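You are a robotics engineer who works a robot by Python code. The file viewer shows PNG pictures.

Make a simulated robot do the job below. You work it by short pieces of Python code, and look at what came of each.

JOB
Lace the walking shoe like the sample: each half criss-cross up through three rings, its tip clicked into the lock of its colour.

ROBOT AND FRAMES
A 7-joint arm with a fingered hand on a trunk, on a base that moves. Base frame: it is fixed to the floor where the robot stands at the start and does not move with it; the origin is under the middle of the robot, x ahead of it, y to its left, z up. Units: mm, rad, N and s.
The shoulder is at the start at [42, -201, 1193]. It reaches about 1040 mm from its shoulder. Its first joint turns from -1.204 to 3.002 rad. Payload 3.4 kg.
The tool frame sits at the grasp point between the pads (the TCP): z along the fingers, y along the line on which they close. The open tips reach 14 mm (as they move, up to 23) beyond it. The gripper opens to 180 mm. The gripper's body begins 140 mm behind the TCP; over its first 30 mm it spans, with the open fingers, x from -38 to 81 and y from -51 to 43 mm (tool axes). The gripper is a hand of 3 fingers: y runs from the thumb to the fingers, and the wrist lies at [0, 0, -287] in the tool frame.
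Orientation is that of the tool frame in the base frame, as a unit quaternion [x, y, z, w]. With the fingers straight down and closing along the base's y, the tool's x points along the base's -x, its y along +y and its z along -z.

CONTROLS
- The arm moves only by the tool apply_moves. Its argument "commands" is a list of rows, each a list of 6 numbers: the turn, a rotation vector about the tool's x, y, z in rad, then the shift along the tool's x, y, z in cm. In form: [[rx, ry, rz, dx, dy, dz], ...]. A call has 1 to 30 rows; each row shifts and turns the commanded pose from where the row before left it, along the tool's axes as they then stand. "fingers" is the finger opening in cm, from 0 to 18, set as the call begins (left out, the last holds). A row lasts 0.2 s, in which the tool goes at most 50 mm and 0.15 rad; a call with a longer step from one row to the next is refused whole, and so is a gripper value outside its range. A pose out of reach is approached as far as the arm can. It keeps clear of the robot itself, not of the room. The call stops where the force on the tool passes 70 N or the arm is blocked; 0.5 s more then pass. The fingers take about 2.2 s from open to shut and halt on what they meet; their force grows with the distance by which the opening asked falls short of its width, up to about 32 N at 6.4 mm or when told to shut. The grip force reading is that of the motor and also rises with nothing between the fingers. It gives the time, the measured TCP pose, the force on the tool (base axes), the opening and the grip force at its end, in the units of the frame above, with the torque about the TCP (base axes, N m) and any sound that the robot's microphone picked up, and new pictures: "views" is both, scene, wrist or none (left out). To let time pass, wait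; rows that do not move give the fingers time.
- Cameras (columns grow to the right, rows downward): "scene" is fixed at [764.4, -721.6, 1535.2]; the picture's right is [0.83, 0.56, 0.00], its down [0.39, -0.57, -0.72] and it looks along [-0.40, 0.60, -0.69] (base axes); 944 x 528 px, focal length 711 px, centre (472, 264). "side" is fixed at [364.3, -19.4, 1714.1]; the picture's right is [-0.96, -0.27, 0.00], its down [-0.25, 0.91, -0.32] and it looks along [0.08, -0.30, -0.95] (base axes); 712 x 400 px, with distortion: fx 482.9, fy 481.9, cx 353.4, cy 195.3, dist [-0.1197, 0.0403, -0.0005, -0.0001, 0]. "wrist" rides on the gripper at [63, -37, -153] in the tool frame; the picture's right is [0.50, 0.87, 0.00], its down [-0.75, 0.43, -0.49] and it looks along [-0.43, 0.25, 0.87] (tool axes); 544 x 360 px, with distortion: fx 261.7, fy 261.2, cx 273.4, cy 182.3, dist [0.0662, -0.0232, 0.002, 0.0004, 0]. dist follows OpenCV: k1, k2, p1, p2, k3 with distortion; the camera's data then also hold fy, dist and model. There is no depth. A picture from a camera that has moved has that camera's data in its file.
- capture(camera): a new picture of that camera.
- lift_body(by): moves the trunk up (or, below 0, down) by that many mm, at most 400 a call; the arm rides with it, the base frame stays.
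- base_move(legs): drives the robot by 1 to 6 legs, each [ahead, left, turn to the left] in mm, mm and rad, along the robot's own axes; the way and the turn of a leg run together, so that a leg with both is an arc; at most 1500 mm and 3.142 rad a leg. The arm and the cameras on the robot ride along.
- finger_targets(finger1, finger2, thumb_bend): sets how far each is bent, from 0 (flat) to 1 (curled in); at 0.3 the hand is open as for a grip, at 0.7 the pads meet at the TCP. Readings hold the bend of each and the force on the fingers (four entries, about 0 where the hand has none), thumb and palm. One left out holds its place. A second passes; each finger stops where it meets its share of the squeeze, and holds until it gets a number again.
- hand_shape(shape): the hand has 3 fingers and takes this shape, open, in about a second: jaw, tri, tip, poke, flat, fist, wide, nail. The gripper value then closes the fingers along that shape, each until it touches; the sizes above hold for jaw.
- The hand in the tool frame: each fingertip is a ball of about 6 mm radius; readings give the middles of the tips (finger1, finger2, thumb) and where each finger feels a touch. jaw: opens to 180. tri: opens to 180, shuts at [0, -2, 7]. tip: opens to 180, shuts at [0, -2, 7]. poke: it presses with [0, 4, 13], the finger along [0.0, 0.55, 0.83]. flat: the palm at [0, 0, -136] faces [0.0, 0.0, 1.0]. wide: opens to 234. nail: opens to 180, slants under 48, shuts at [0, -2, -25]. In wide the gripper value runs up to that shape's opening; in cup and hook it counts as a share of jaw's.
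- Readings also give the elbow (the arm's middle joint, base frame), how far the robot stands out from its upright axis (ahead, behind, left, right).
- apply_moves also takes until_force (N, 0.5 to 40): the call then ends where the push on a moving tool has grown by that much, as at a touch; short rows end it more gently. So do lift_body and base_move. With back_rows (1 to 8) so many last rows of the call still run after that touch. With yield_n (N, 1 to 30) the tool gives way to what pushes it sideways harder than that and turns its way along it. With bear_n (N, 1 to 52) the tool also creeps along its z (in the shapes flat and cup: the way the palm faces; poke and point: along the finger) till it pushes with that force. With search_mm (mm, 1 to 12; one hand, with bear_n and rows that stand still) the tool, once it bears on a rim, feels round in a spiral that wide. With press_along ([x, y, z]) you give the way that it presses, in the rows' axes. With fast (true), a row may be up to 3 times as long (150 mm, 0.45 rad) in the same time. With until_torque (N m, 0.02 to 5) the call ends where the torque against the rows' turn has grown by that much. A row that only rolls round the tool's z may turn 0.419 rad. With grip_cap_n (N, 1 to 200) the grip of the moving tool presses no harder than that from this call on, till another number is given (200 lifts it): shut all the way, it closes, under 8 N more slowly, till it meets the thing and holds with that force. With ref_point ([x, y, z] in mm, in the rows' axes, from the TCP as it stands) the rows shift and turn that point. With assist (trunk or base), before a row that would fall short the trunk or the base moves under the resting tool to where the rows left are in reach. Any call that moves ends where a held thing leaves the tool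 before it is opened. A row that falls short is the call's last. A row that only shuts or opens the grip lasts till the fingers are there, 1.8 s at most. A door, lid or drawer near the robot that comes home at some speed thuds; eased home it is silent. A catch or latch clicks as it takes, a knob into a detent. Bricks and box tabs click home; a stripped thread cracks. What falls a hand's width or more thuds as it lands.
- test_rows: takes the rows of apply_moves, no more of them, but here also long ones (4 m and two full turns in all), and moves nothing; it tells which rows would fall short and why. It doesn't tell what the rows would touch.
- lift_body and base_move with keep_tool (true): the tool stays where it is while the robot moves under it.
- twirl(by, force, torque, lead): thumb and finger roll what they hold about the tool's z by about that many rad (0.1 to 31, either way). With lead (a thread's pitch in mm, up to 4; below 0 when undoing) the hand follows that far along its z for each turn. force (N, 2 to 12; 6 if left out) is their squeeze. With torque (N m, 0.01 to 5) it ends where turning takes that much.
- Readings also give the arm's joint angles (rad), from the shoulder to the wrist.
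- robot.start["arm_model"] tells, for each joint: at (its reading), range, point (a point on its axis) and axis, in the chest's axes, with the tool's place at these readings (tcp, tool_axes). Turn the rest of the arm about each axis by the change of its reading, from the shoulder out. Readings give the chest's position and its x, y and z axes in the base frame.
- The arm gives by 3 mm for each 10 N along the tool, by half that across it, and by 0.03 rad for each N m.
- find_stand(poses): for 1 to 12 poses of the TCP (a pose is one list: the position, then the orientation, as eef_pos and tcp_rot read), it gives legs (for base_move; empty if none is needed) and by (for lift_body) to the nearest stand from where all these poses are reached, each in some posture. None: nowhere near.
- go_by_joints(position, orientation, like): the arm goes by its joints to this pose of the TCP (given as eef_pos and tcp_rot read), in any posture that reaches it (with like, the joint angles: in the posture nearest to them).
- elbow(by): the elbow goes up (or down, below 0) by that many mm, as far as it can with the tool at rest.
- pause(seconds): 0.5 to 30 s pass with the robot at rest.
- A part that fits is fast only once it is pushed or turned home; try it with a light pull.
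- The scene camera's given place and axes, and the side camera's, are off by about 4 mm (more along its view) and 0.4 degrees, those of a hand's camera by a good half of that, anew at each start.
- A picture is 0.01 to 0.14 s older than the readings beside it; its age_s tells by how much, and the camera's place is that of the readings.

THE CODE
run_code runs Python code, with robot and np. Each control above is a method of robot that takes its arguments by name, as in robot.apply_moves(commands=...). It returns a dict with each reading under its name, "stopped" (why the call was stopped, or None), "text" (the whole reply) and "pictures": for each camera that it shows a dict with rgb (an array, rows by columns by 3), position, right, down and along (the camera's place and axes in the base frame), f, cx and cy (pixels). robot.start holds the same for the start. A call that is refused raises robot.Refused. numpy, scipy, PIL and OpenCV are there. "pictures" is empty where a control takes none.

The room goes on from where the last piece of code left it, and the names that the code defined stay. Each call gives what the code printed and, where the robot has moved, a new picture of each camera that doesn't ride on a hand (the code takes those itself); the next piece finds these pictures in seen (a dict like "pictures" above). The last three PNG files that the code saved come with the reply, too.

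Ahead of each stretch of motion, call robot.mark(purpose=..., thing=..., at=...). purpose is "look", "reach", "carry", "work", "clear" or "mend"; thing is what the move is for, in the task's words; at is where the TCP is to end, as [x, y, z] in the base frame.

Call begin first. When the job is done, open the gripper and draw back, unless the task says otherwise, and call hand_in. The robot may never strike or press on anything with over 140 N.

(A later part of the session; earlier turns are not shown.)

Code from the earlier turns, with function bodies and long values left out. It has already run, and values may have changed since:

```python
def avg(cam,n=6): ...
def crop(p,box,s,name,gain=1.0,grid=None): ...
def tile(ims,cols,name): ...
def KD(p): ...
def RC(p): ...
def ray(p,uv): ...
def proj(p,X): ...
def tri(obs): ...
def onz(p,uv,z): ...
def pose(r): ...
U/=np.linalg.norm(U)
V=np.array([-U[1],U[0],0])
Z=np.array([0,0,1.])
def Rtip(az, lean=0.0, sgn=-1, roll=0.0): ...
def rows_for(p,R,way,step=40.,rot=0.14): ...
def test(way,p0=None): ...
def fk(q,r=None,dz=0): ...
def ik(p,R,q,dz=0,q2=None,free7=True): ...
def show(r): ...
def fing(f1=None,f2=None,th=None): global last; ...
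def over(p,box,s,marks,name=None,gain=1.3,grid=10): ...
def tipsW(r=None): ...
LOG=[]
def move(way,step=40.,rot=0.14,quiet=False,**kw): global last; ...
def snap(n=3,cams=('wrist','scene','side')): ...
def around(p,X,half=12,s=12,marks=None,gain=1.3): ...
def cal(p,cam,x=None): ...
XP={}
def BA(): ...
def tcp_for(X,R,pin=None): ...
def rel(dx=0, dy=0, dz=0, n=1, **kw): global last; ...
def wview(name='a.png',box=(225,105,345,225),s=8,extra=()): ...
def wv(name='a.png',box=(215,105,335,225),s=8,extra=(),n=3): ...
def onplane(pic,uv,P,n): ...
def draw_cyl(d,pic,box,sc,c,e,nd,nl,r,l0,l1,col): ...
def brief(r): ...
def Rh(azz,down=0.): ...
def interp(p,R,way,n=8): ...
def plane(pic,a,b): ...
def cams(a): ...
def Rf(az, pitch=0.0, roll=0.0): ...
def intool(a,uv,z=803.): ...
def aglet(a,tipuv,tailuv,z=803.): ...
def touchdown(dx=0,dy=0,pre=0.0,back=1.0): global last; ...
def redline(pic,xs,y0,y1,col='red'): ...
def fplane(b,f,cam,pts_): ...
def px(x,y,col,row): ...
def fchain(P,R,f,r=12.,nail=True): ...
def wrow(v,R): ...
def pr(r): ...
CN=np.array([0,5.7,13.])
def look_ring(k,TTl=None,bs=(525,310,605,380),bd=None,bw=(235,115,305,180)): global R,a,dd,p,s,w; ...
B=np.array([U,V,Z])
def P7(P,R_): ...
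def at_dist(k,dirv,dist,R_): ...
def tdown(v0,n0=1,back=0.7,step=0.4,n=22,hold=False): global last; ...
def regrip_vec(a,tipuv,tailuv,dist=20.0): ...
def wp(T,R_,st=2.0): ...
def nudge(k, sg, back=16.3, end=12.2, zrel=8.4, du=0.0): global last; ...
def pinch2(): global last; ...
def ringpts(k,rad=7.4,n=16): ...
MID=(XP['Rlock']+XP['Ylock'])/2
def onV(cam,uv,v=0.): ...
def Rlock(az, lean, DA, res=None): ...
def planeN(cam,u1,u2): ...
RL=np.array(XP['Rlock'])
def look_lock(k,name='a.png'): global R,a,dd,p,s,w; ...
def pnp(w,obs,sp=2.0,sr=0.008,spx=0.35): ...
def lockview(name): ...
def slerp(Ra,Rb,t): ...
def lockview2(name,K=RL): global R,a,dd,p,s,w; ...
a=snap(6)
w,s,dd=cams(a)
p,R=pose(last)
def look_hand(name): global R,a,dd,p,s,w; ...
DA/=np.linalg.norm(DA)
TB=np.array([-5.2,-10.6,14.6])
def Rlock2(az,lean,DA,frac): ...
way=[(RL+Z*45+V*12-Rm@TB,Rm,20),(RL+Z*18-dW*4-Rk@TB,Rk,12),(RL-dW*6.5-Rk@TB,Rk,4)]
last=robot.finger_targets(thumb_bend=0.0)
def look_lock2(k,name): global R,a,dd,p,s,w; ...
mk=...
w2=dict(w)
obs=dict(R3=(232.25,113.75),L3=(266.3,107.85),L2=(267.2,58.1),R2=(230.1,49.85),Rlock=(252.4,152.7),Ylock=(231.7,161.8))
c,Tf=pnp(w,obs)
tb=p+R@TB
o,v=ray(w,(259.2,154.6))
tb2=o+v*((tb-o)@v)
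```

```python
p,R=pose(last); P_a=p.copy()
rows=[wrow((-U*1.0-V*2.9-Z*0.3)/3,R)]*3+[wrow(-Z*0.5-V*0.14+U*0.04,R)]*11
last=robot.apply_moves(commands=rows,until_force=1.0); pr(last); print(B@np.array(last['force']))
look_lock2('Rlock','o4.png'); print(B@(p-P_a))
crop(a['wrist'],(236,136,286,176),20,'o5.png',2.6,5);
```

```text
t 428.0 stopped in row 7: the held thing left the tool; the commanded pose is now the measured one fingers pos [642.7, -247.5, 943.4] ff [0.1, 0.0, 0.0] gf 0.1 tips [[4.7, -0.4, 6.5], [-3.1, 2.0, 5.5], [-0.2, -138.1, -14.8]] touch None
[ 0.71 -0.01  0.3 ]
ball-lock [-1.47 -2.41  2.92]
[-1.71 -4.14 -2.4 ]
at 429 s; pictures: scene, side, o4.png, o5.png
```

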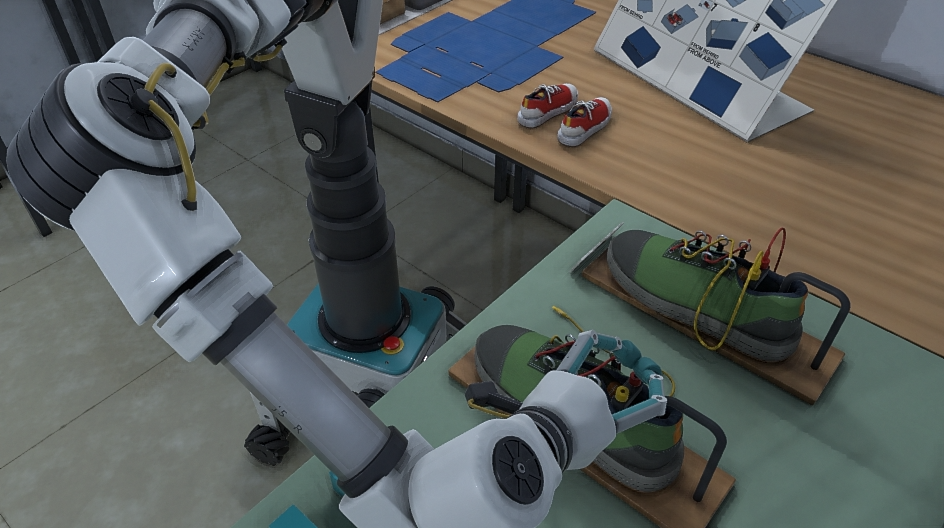

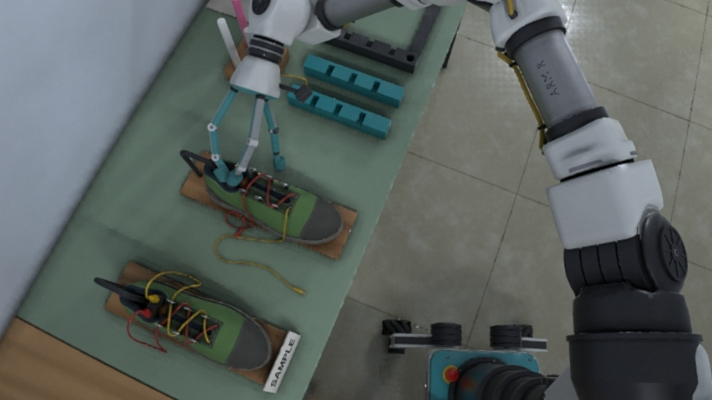

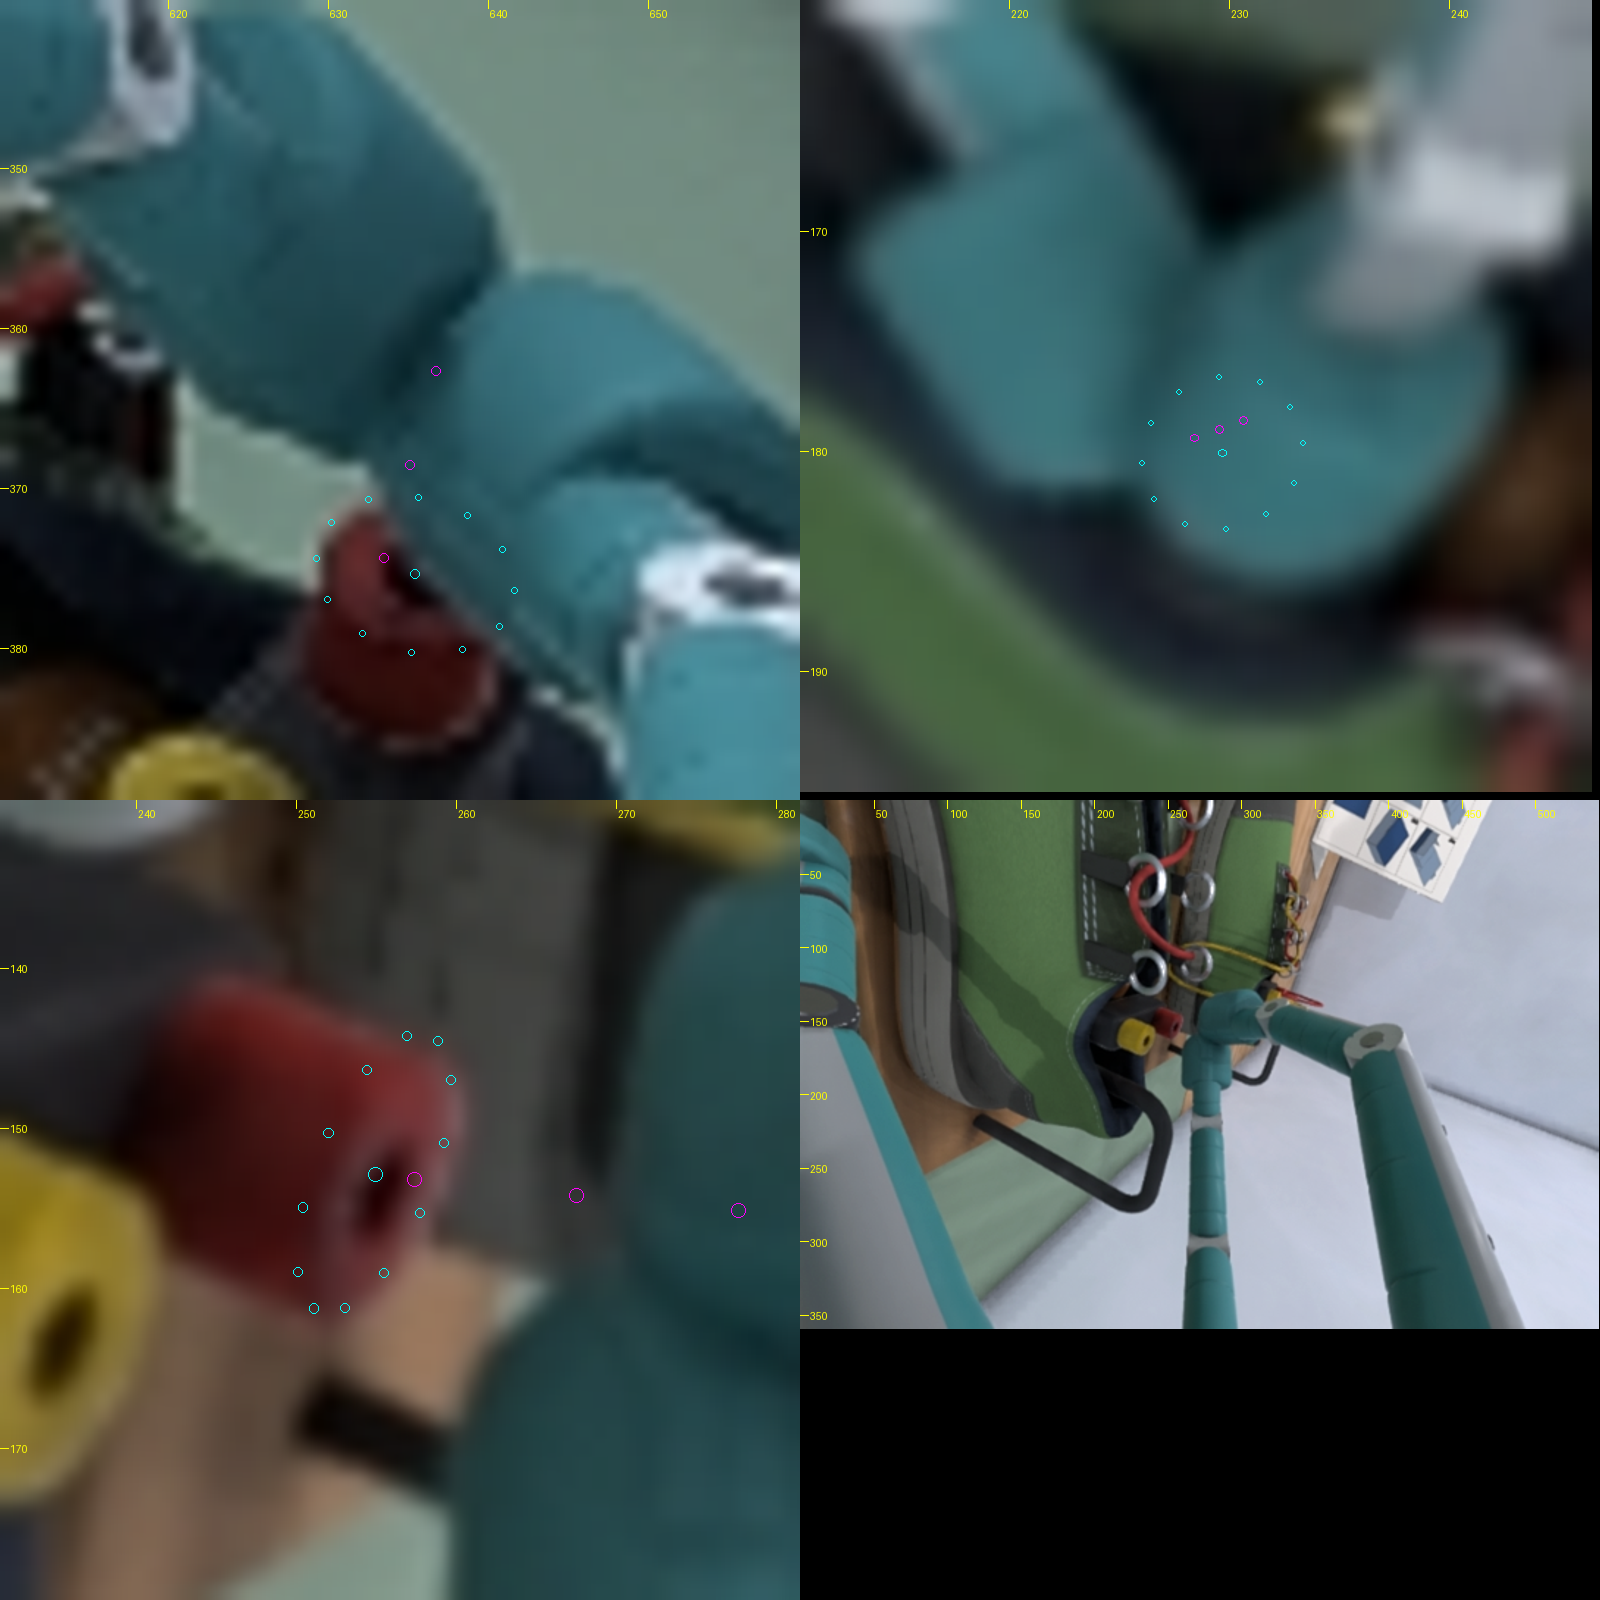

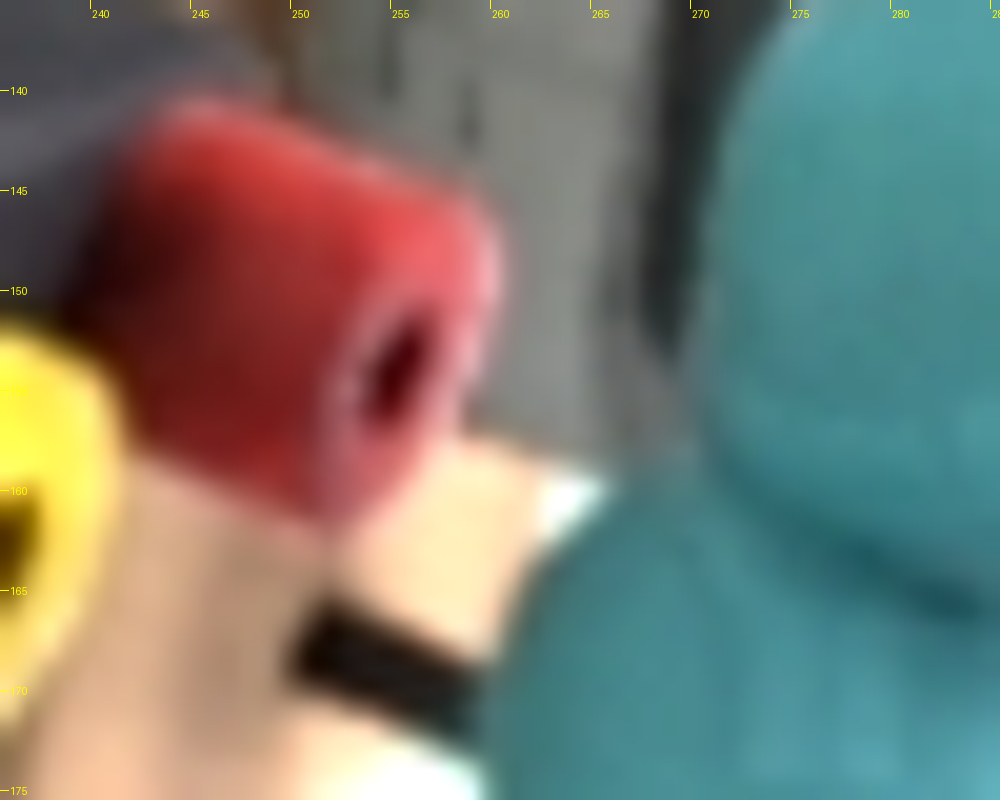

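```python
a=snap(16); w,s,dd=cams(a); p,R=pose(last)
tile([crop(a['side'],(195,180,295,280),9.5,None,1.5,10),crop(a['scene'],(580,320,700,420),8,None,1.4,10)],2,'p1.png')
```

```text
at 429 s; pictures: p1.png
```

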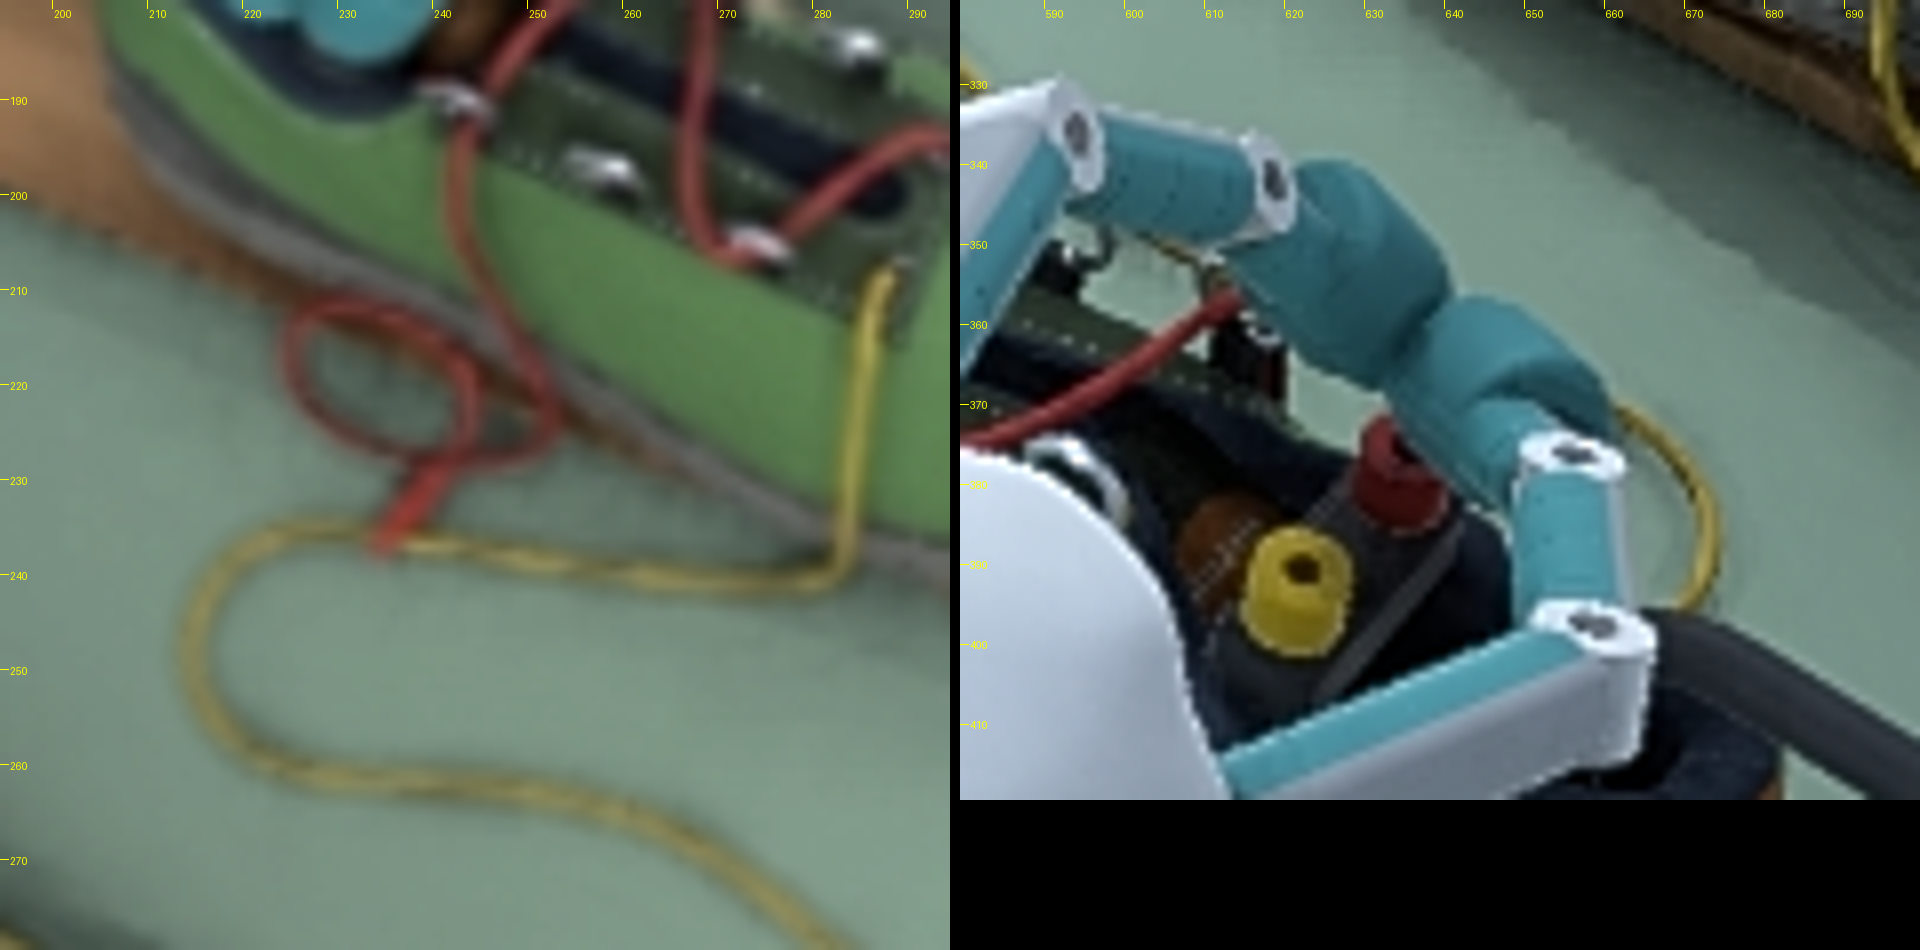

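```python
t=onz(dd,(234.2,238.2),805.5); b_=onz(dd,(241.5,227.8),806.5); d=(t-b_)/np.linalg.norm(t-b_); print(t,b_,np.degrees(np.arctan2(d[1],d[0])),B@(t-MID),B@(b_-MID))
Rg=Rtip(78,2); Pg=t-d*15.0-Rg@CN; Pg[2]=816.5; print(Pg,B@(Pg-MID))
robot.mark(purpose='mend',thing='fallen red lace tip',at=[float(x) for x in Pg])
p,R=pose(last)
w1=[(p+Z*22+V*2,slerp(R,Rtip(-95,-10),0.3),10),(np.array([648,-222,990.]),Rtip(-80,-5),20)]
way=[(np.array([648,-200,990.]),Rtip(-10,3),30),(np.array([642,-168,960.]),Rtip(72,3),30),(Pg+V*4+Z*70,Rg,25),(Pg+V*2+Z*24,Rg,15)]
test([(x[0],x[1]) for x in w1+way]+[(Pg,Rg)])
move(w1,quiet=True)
last=robot.finger_targets(finger1=0.683,finger2=0.683,thumb_bend=0.26); pr(last)
move(way[:3],quiet=True); pr(last)
if last['fingertips'][2][1]<-106:
    last=robot.finger_targets(thumb_bend=0.26); pr(last)
move(way[3:],quiet=True,until_force=1.5); pr(last)
a=snap(8); w,s,dd=cams(a); p,R=pose(last)
tile([over(w,(225,105,335,205),9,[(t,0.3),(t-d*24.5,0.3)]),crop(a['wrist'],(0,0,544,360),1.8,None,1.3,50)],2,'p2.png')
```

```text
[ 639.21 -159.95  805.5 ] [ 632.19 -183.32  806.5 ] 73.2762136618116 [ -17.06   88.86 -117.97] [ -21.17   64.8  -116.97]
[ 635.99 -169.18  816.5 ] [ -19.13   79.31 -106.97]
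every row is in reach
fingertips at the last pose, as now bent (base frame): [[640.0, -168.0, 811.0], [633.0, -169.0, 811.0], [665.0, -33.0, 837.0]]
  err [ 0.3  2.  -0.3] [0.17 0.15 0.11]
t 433.4 None fingers pos [648.4, -219.8, 989.9] ff [0.1, 0.1, 0.1] gf 0.1 tips [[8.2, 4.9, 7.1], [-8.9, 5.0, 6.8], [-0.3, -112.3, 1.2]] touch None
  err [ 1.02 -0.09  0.3 ] [ 0.08  0.09 -0.29]
t 438.7 None fingers pos [637.5, -165.3, 886.8] ff [0.0, 0.0, 0.1] gf 0.1 tips [[8.2, 4.9, 7.1], [-8.9, 5.0, 6.8], [-0.5, -101.9, 5.1]] touch None
  err [-1.73 -0.31  0.8 ] [-0.17 -0.12  0.18]
t 441.0 None fingers pos [634.5, -167.5, 841.3] ff [0.1, 0.0, 0.0] gf 0.1 tips [[8.2, 4.9, 7.1], [-8.9, 5.0, 6.8], [-0.5, -101.9, 5.1]] touch None
at 441 s; pictures: scene, side, p2.png
```

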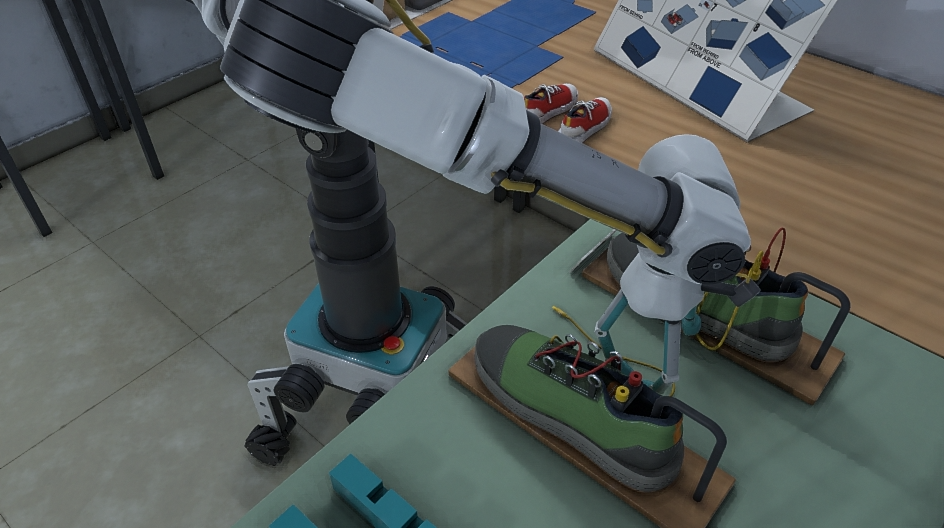

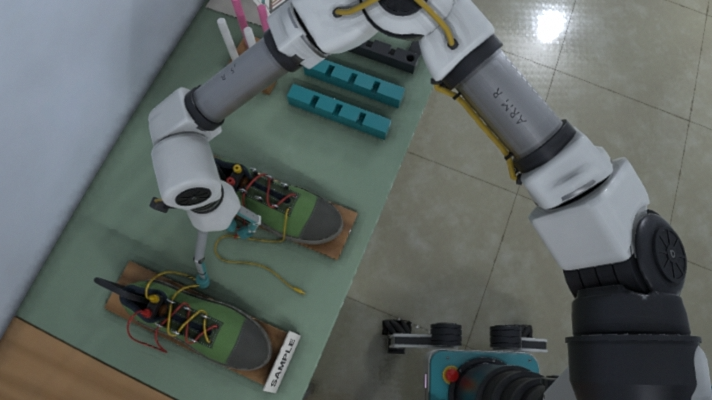

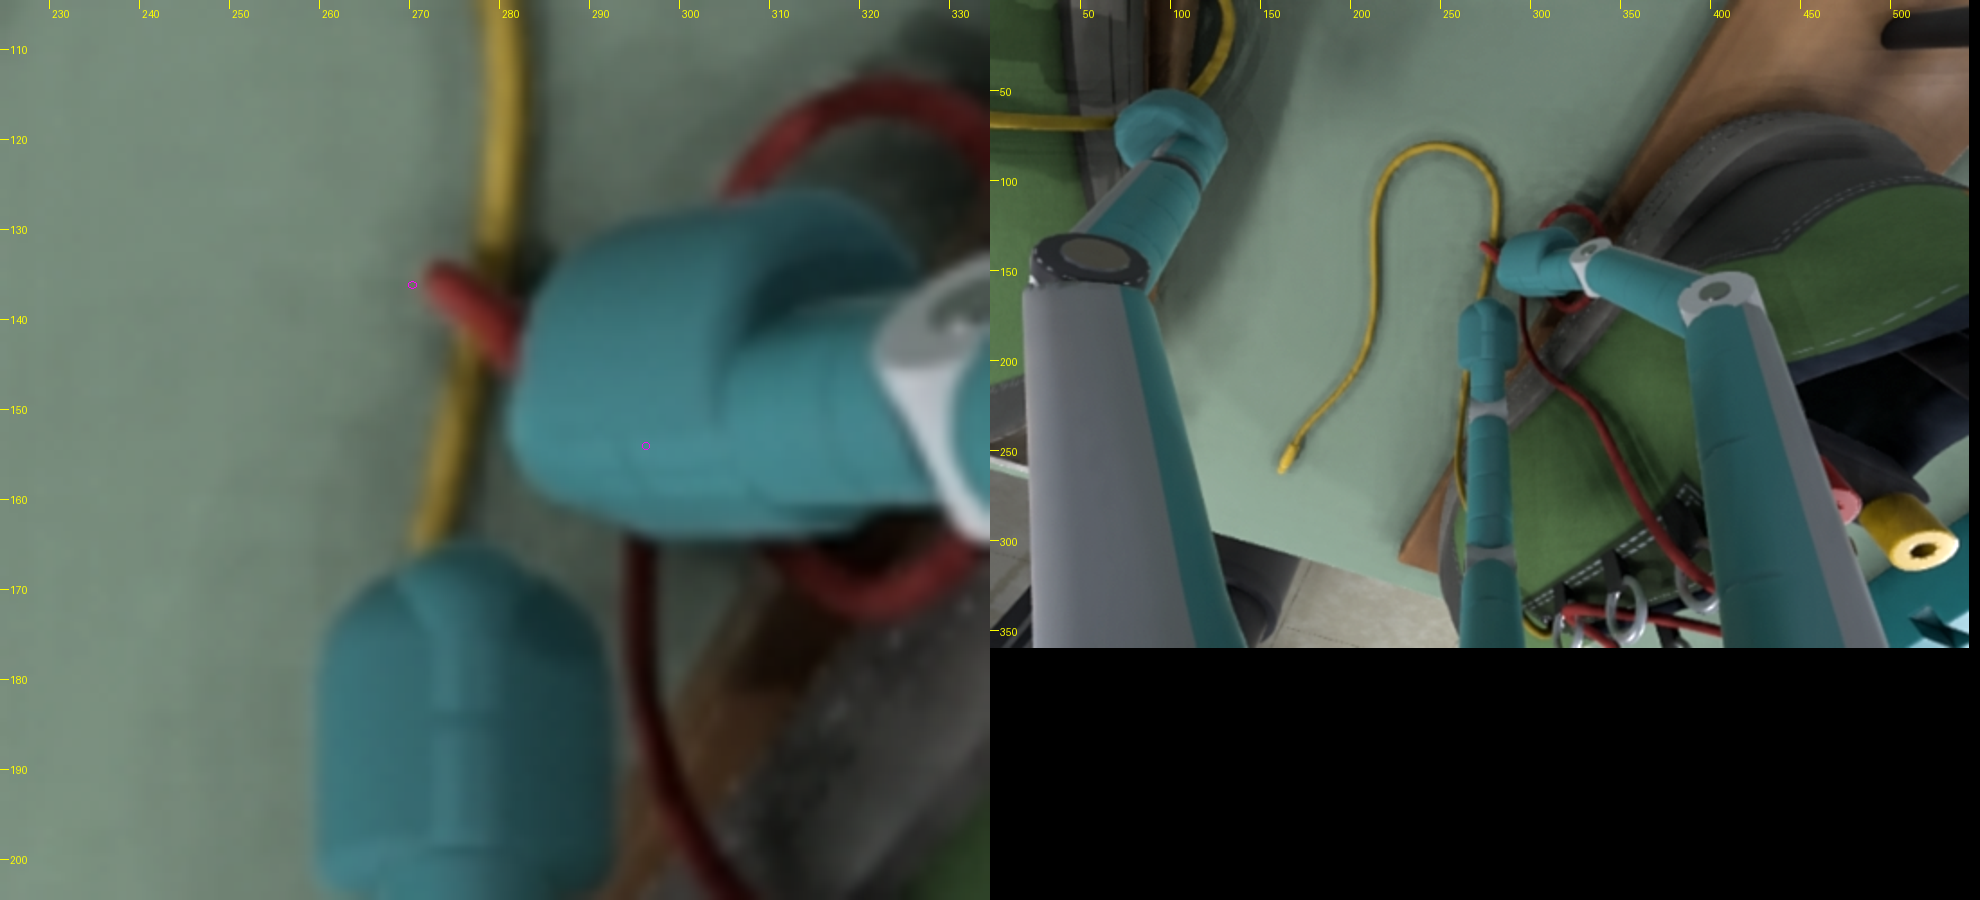

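```python
t,d,az=aglet(a,(272.3,134.6),(281.5,143.0),805.0)
X,res=tri([(w,(272.3,134.6)),(cal(LOG[-2]['side'],'side'),(234.2,238.2))]); print(X,res)
d=(d+np.array([np.cos(np.radians(73)),np.sin(np.radians(73)),0]))/2; d/=np.linalg.norm(d)
Rg=Rtip(84,3); Pg=t-d*15.0-Rg@CN; Pg[2]=818.0; print(Pg,B@(Pg-MID))
move([(Pg+Z*9,Rg,5),(Pg,Rg,1.5)],quiet=True,until_force=1.0); pr(last)
a=snap(8); w,s,dd=cams(a); p,R=pose(last)
tile([over(w,(235,115,335,205),9,[]),crop(a['wrist'],(0,0,544,360),1.7,None,1.3,50)],2,'p3.png')
```

```text
tip [ 640.67 -161.03  805.  ] tail [ 636.56 -169.77  805.  ] len 9.7 az 64.9
[ 640.01 -160.79  802.74] [array([-0.48, -0.24]), array([ 0.09, -0.19])]
[ 635.8  -170.04  818.  ] [ -19.21   78.42 -105.47]
  err [ 0.4  -0.36 -0.2 ] [-0.02 -0.08  0.15]
t 443.4 None fingers pos [636.2, -170.4, 817.8] ff [0.1, 0.0, 0.1] gf 0.0 tips [[8.2, 4.9, 7.1], [-8.9, 5.0, 6.8], [-0.5, -101.9, 5.1]] touch None
at 443 s; pictures: scene, side, p3.png
```

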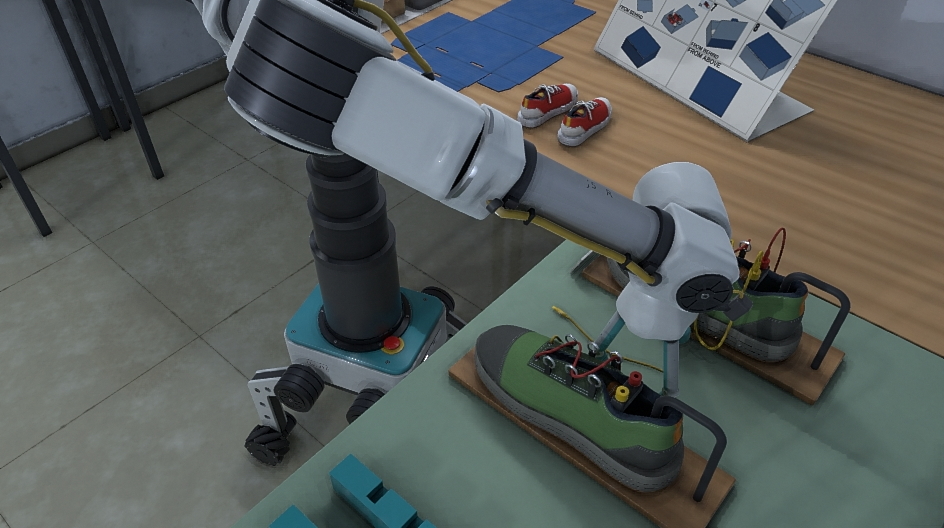

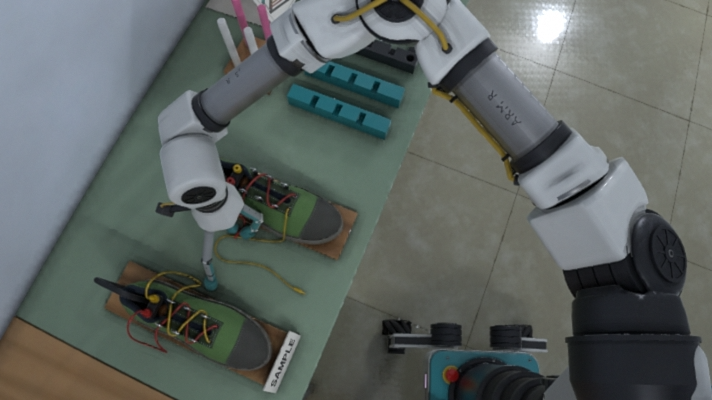

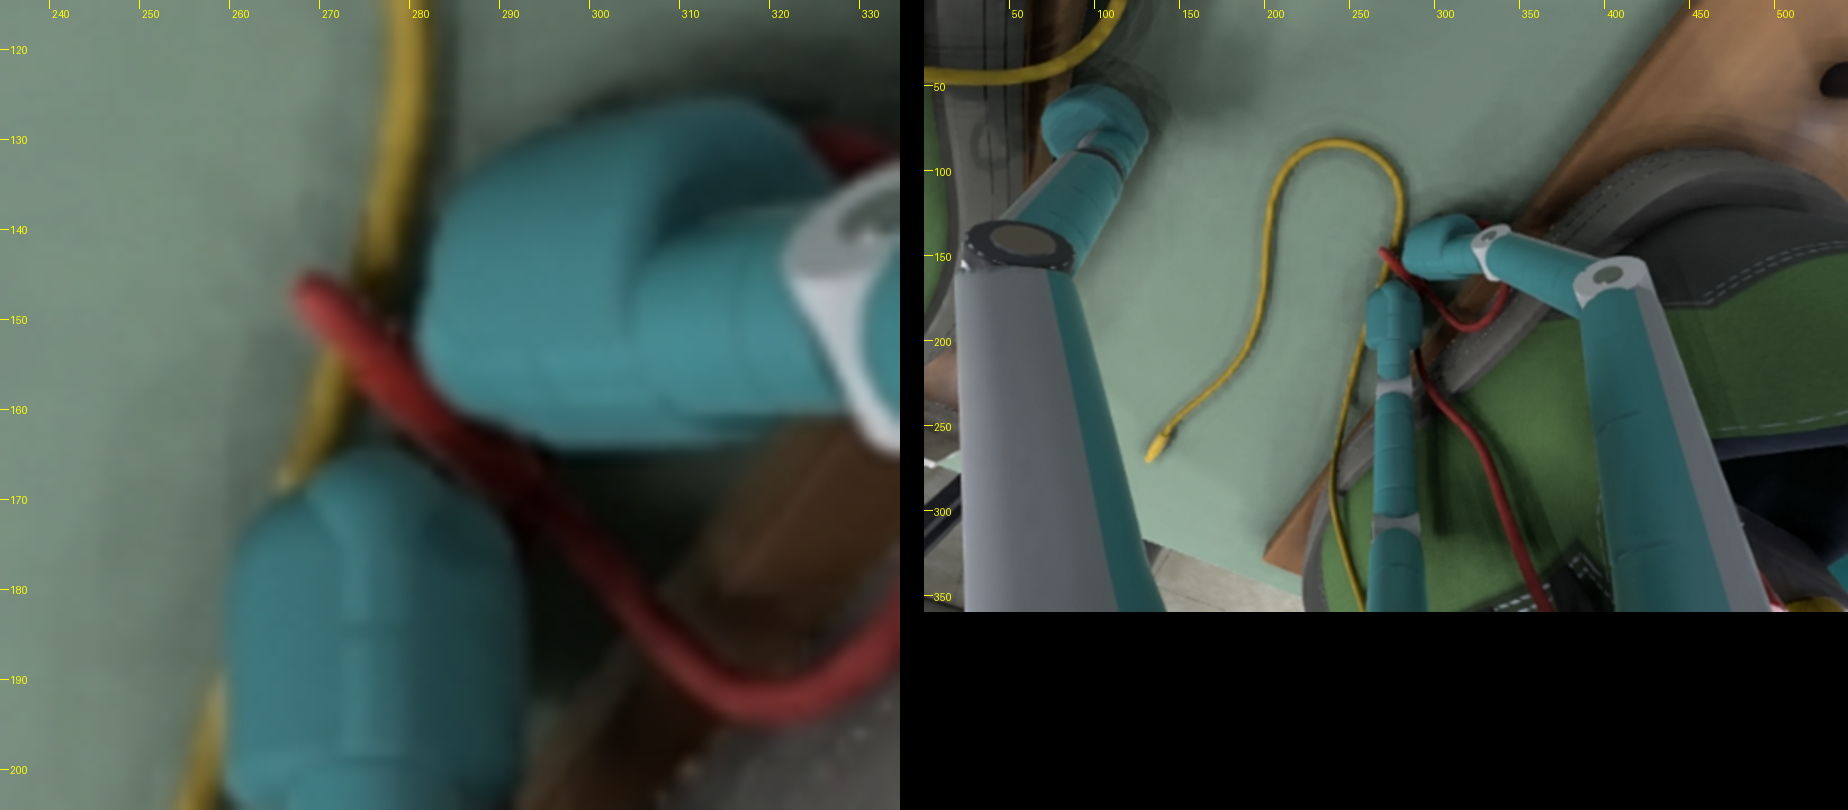

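```python
p,R=pose(last)
tdown(-V*1.2-Z*0.3,back=0.4,n=12)
a=snap(3); w,s,dd=cams(a); i1=over(w,(235,115,335,205),8,[],None)
ok=pinch2(); print(ok)
a=snap(3); w,s,dd=cams(a); i2=over(w,(235,115,335,205),8,[],None)
tile([i1,i2],2,'p4.png')
```

```text
t 447.1 stopped in row 14: the held thing left the tool; the commanded pose is now the measured one fingers pos [637.1, -171.3, 815.3] ff [0.0, 0.0, 0.0] gf 0.0 tips [[8.7, 5.8, 6.7], [-9.1, 5.0, 7.5], [-0.5, -101.9, 5.1]] touch None
['a touch in row 12; it went on from row 14']
t 448.2 None fingers pos [637.1, -171.3, 815.7] ff [2.1, 2.8, 0.1] gf 2.2 tips [[5.8, 2.6, 6.7], [-7.6, 3.6, 8.2], [-0.5, -101.9, 5.1]] touch [[1.2, 2.7, 9.2], [-3.6, 4.2, 10.5], None]
t 449.2 None fingers pos [637.0, -171.2, 815.6] ff [3.1, 3.4, 0.1] gf 2.7 tips [[5.8, 2.6, 6.9], [-6.8, 4.3, 7.2], [-0.5, -101.9, 5.1]] touch [[1.9, 3.3, 9.0], [-2.7, 3.6, 10.0], None]
True
at 449 s; pictures: scene, side, p4.png
```

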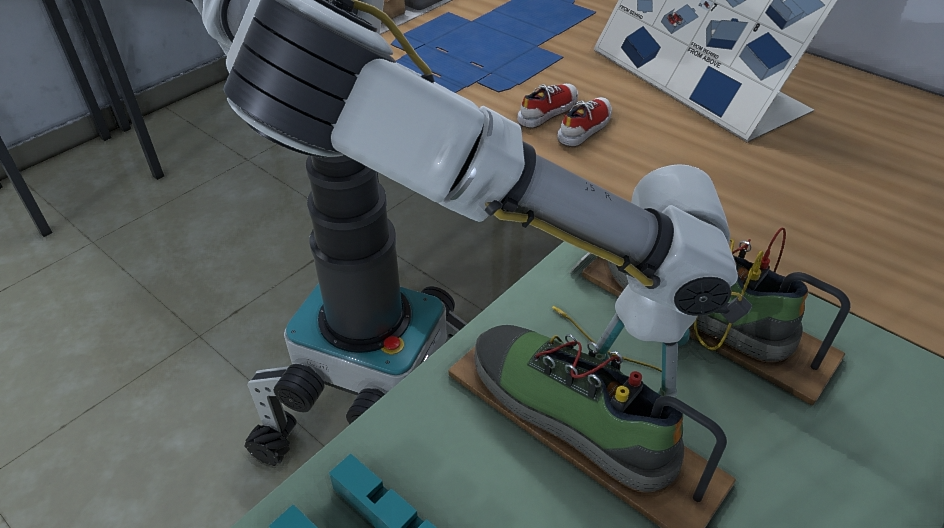

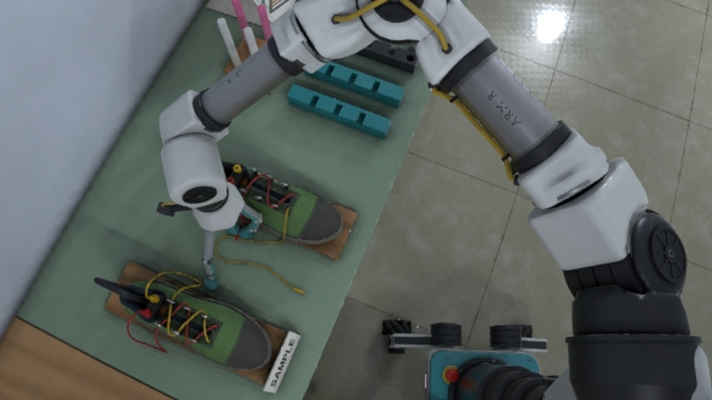

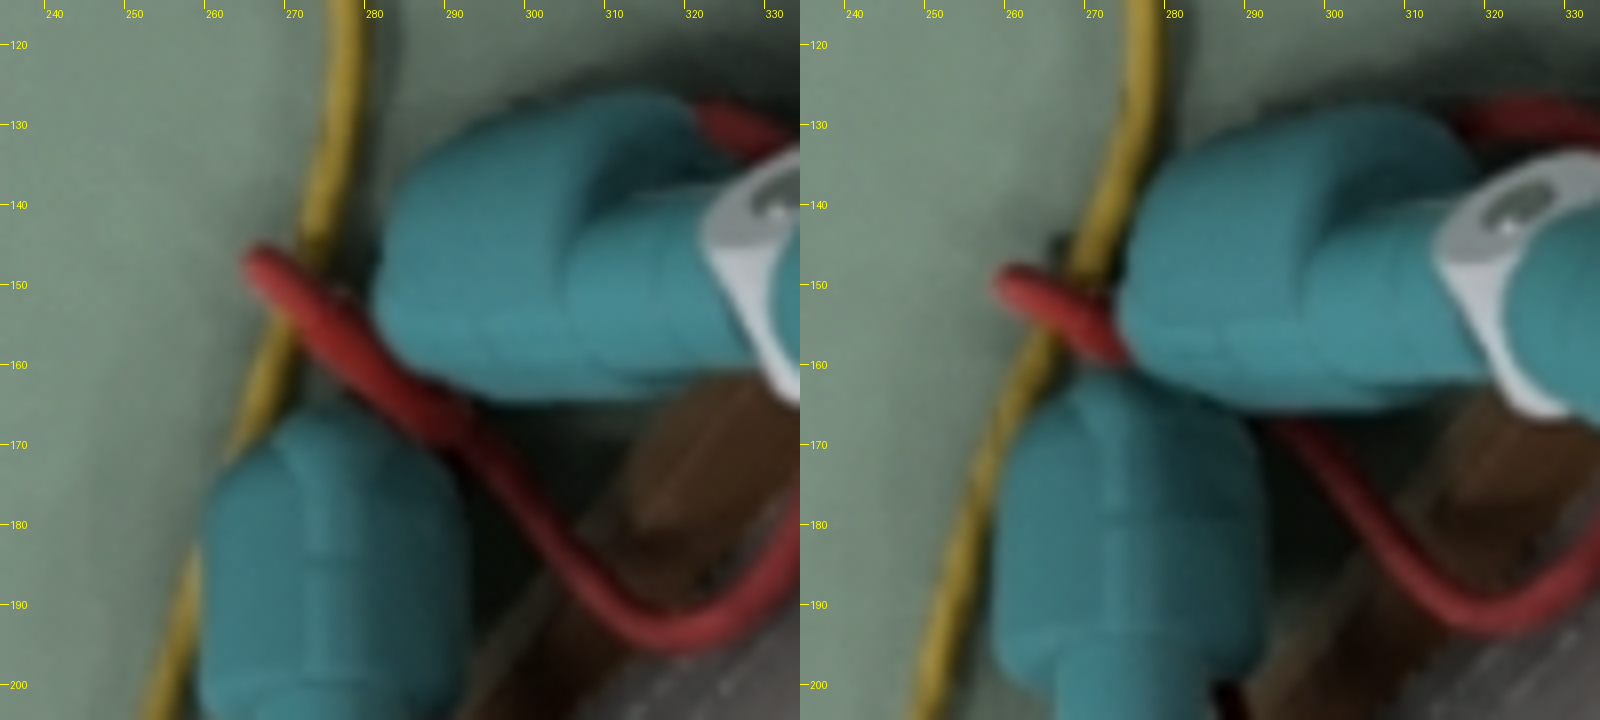

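```python
robot.mark(purpose='carry',thing='red lace tip to the red lock',at=[float(x) for x in RL+Z*20-V*8])
p,R=pose(last)
way=[(p+Z*14+V*2,R,7),(np.array([638,-169,880.]),Rtip(86,3),22),(np.array([644,-174,968.]),Rtip(78,8),30),(np.array([660,-186,995.]),Rtip(10,5),30),(np.array([668,-200,990.]),Rtip(-65,0),30)]
move(way,quiet=True); pr(last)
last=robot.finger_targets(thumb_bend=0.0); pr(last)
look_hand('p5.png')
```

```text
err [-12.4  14.   -1.8] [-1.77 -5.44 87.05]
t 453.3 stopped in row 19: the held thing left the tool; the commanded pose is now the measured one fingers pos [655.6, -186.0, 988.2] ff [0.0, 0.0, 0.0] gf 0.1 tips [[3.9, 2.2, 6.2], [-4.4, 3.9, 7.7], [-0.5, -101.9, 5.1]] touch None
t 454.9 None fingers pos [655.5, -184.7, 989.2] ff [0.0, 0.0, 0.0] gf 0.1 tips [[3.9, 2.2, 6.2], [-4.4, 3.9, 7.7], [0.3, -129.7, -9.0]] touch None
at 455 s; pictures: scene, side, p5.png
```

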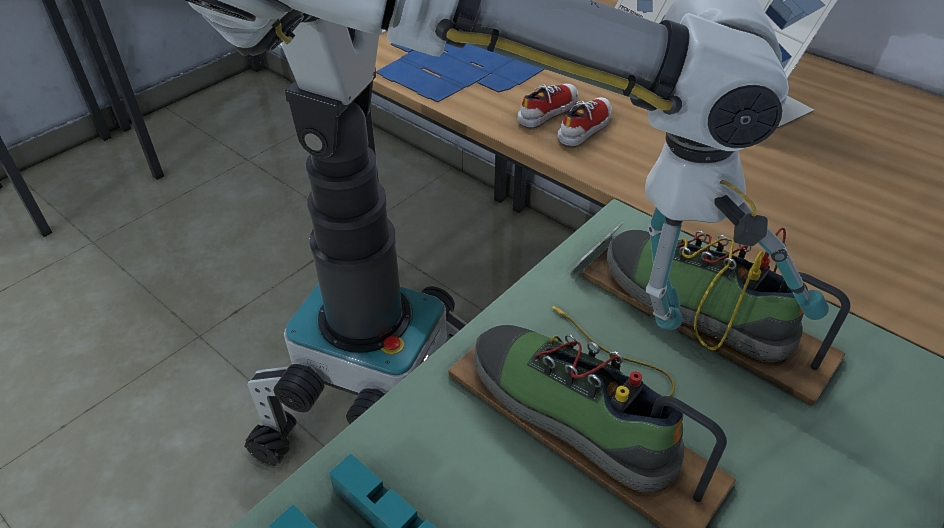

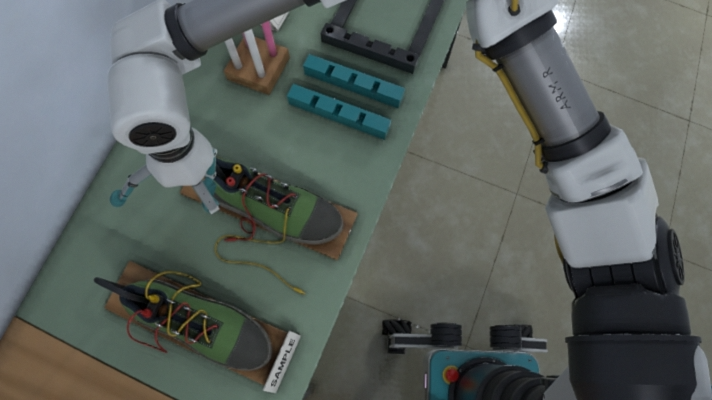

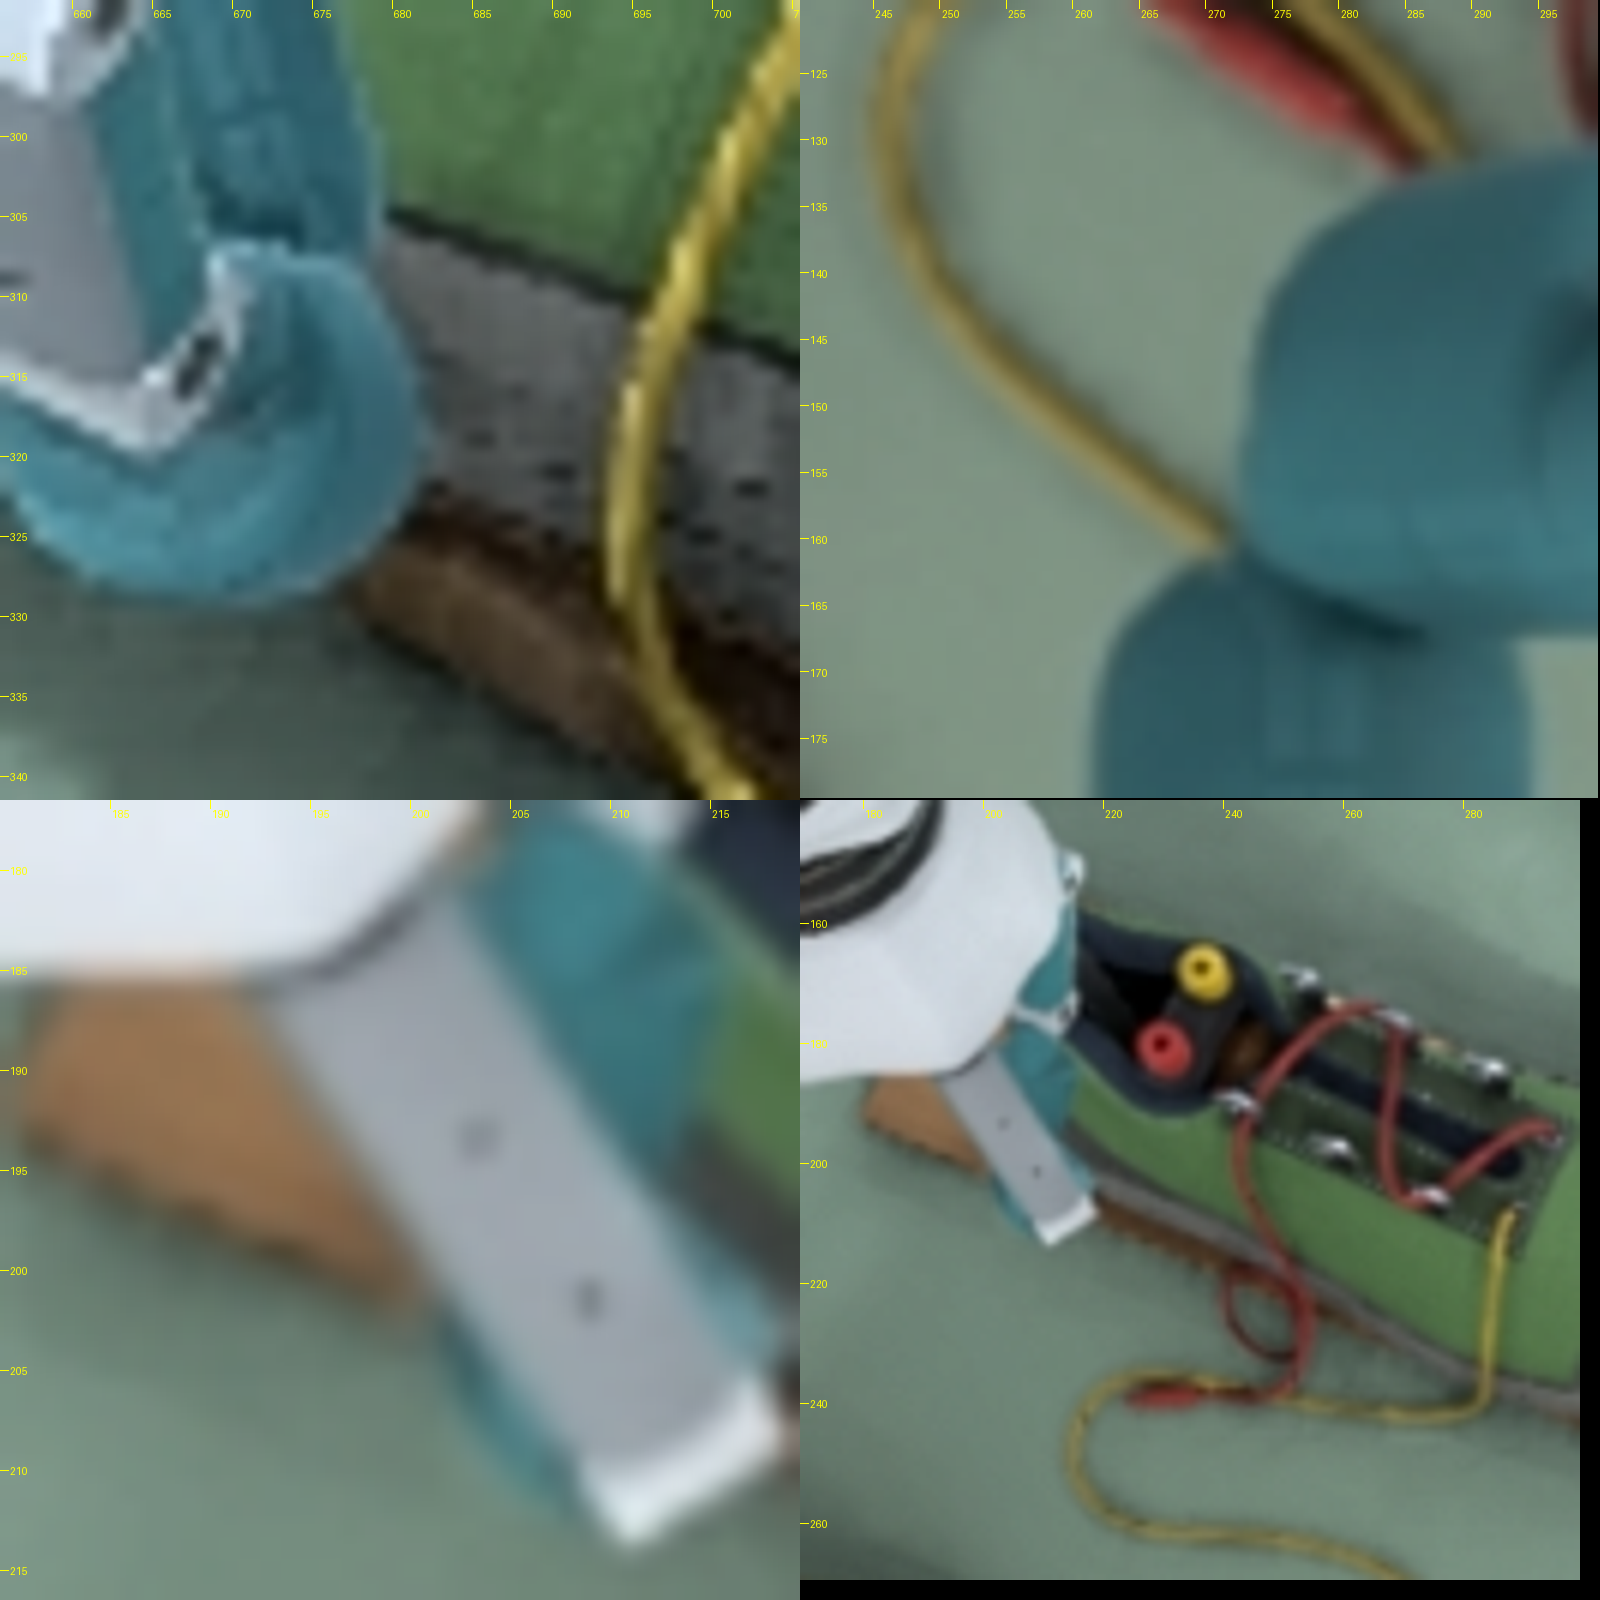

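```python
a=snap(16); w,s,dd=cams(a); p,R=pose(last)
tile([crop(a['side'],(208,205,268,265),16,None,1.5,5),crop(a['wrist'],(235,90,335,190),9.6,None,1.4,10)],2,'q1.png')
```

```text
at 455 s; pictures: q1.png
```

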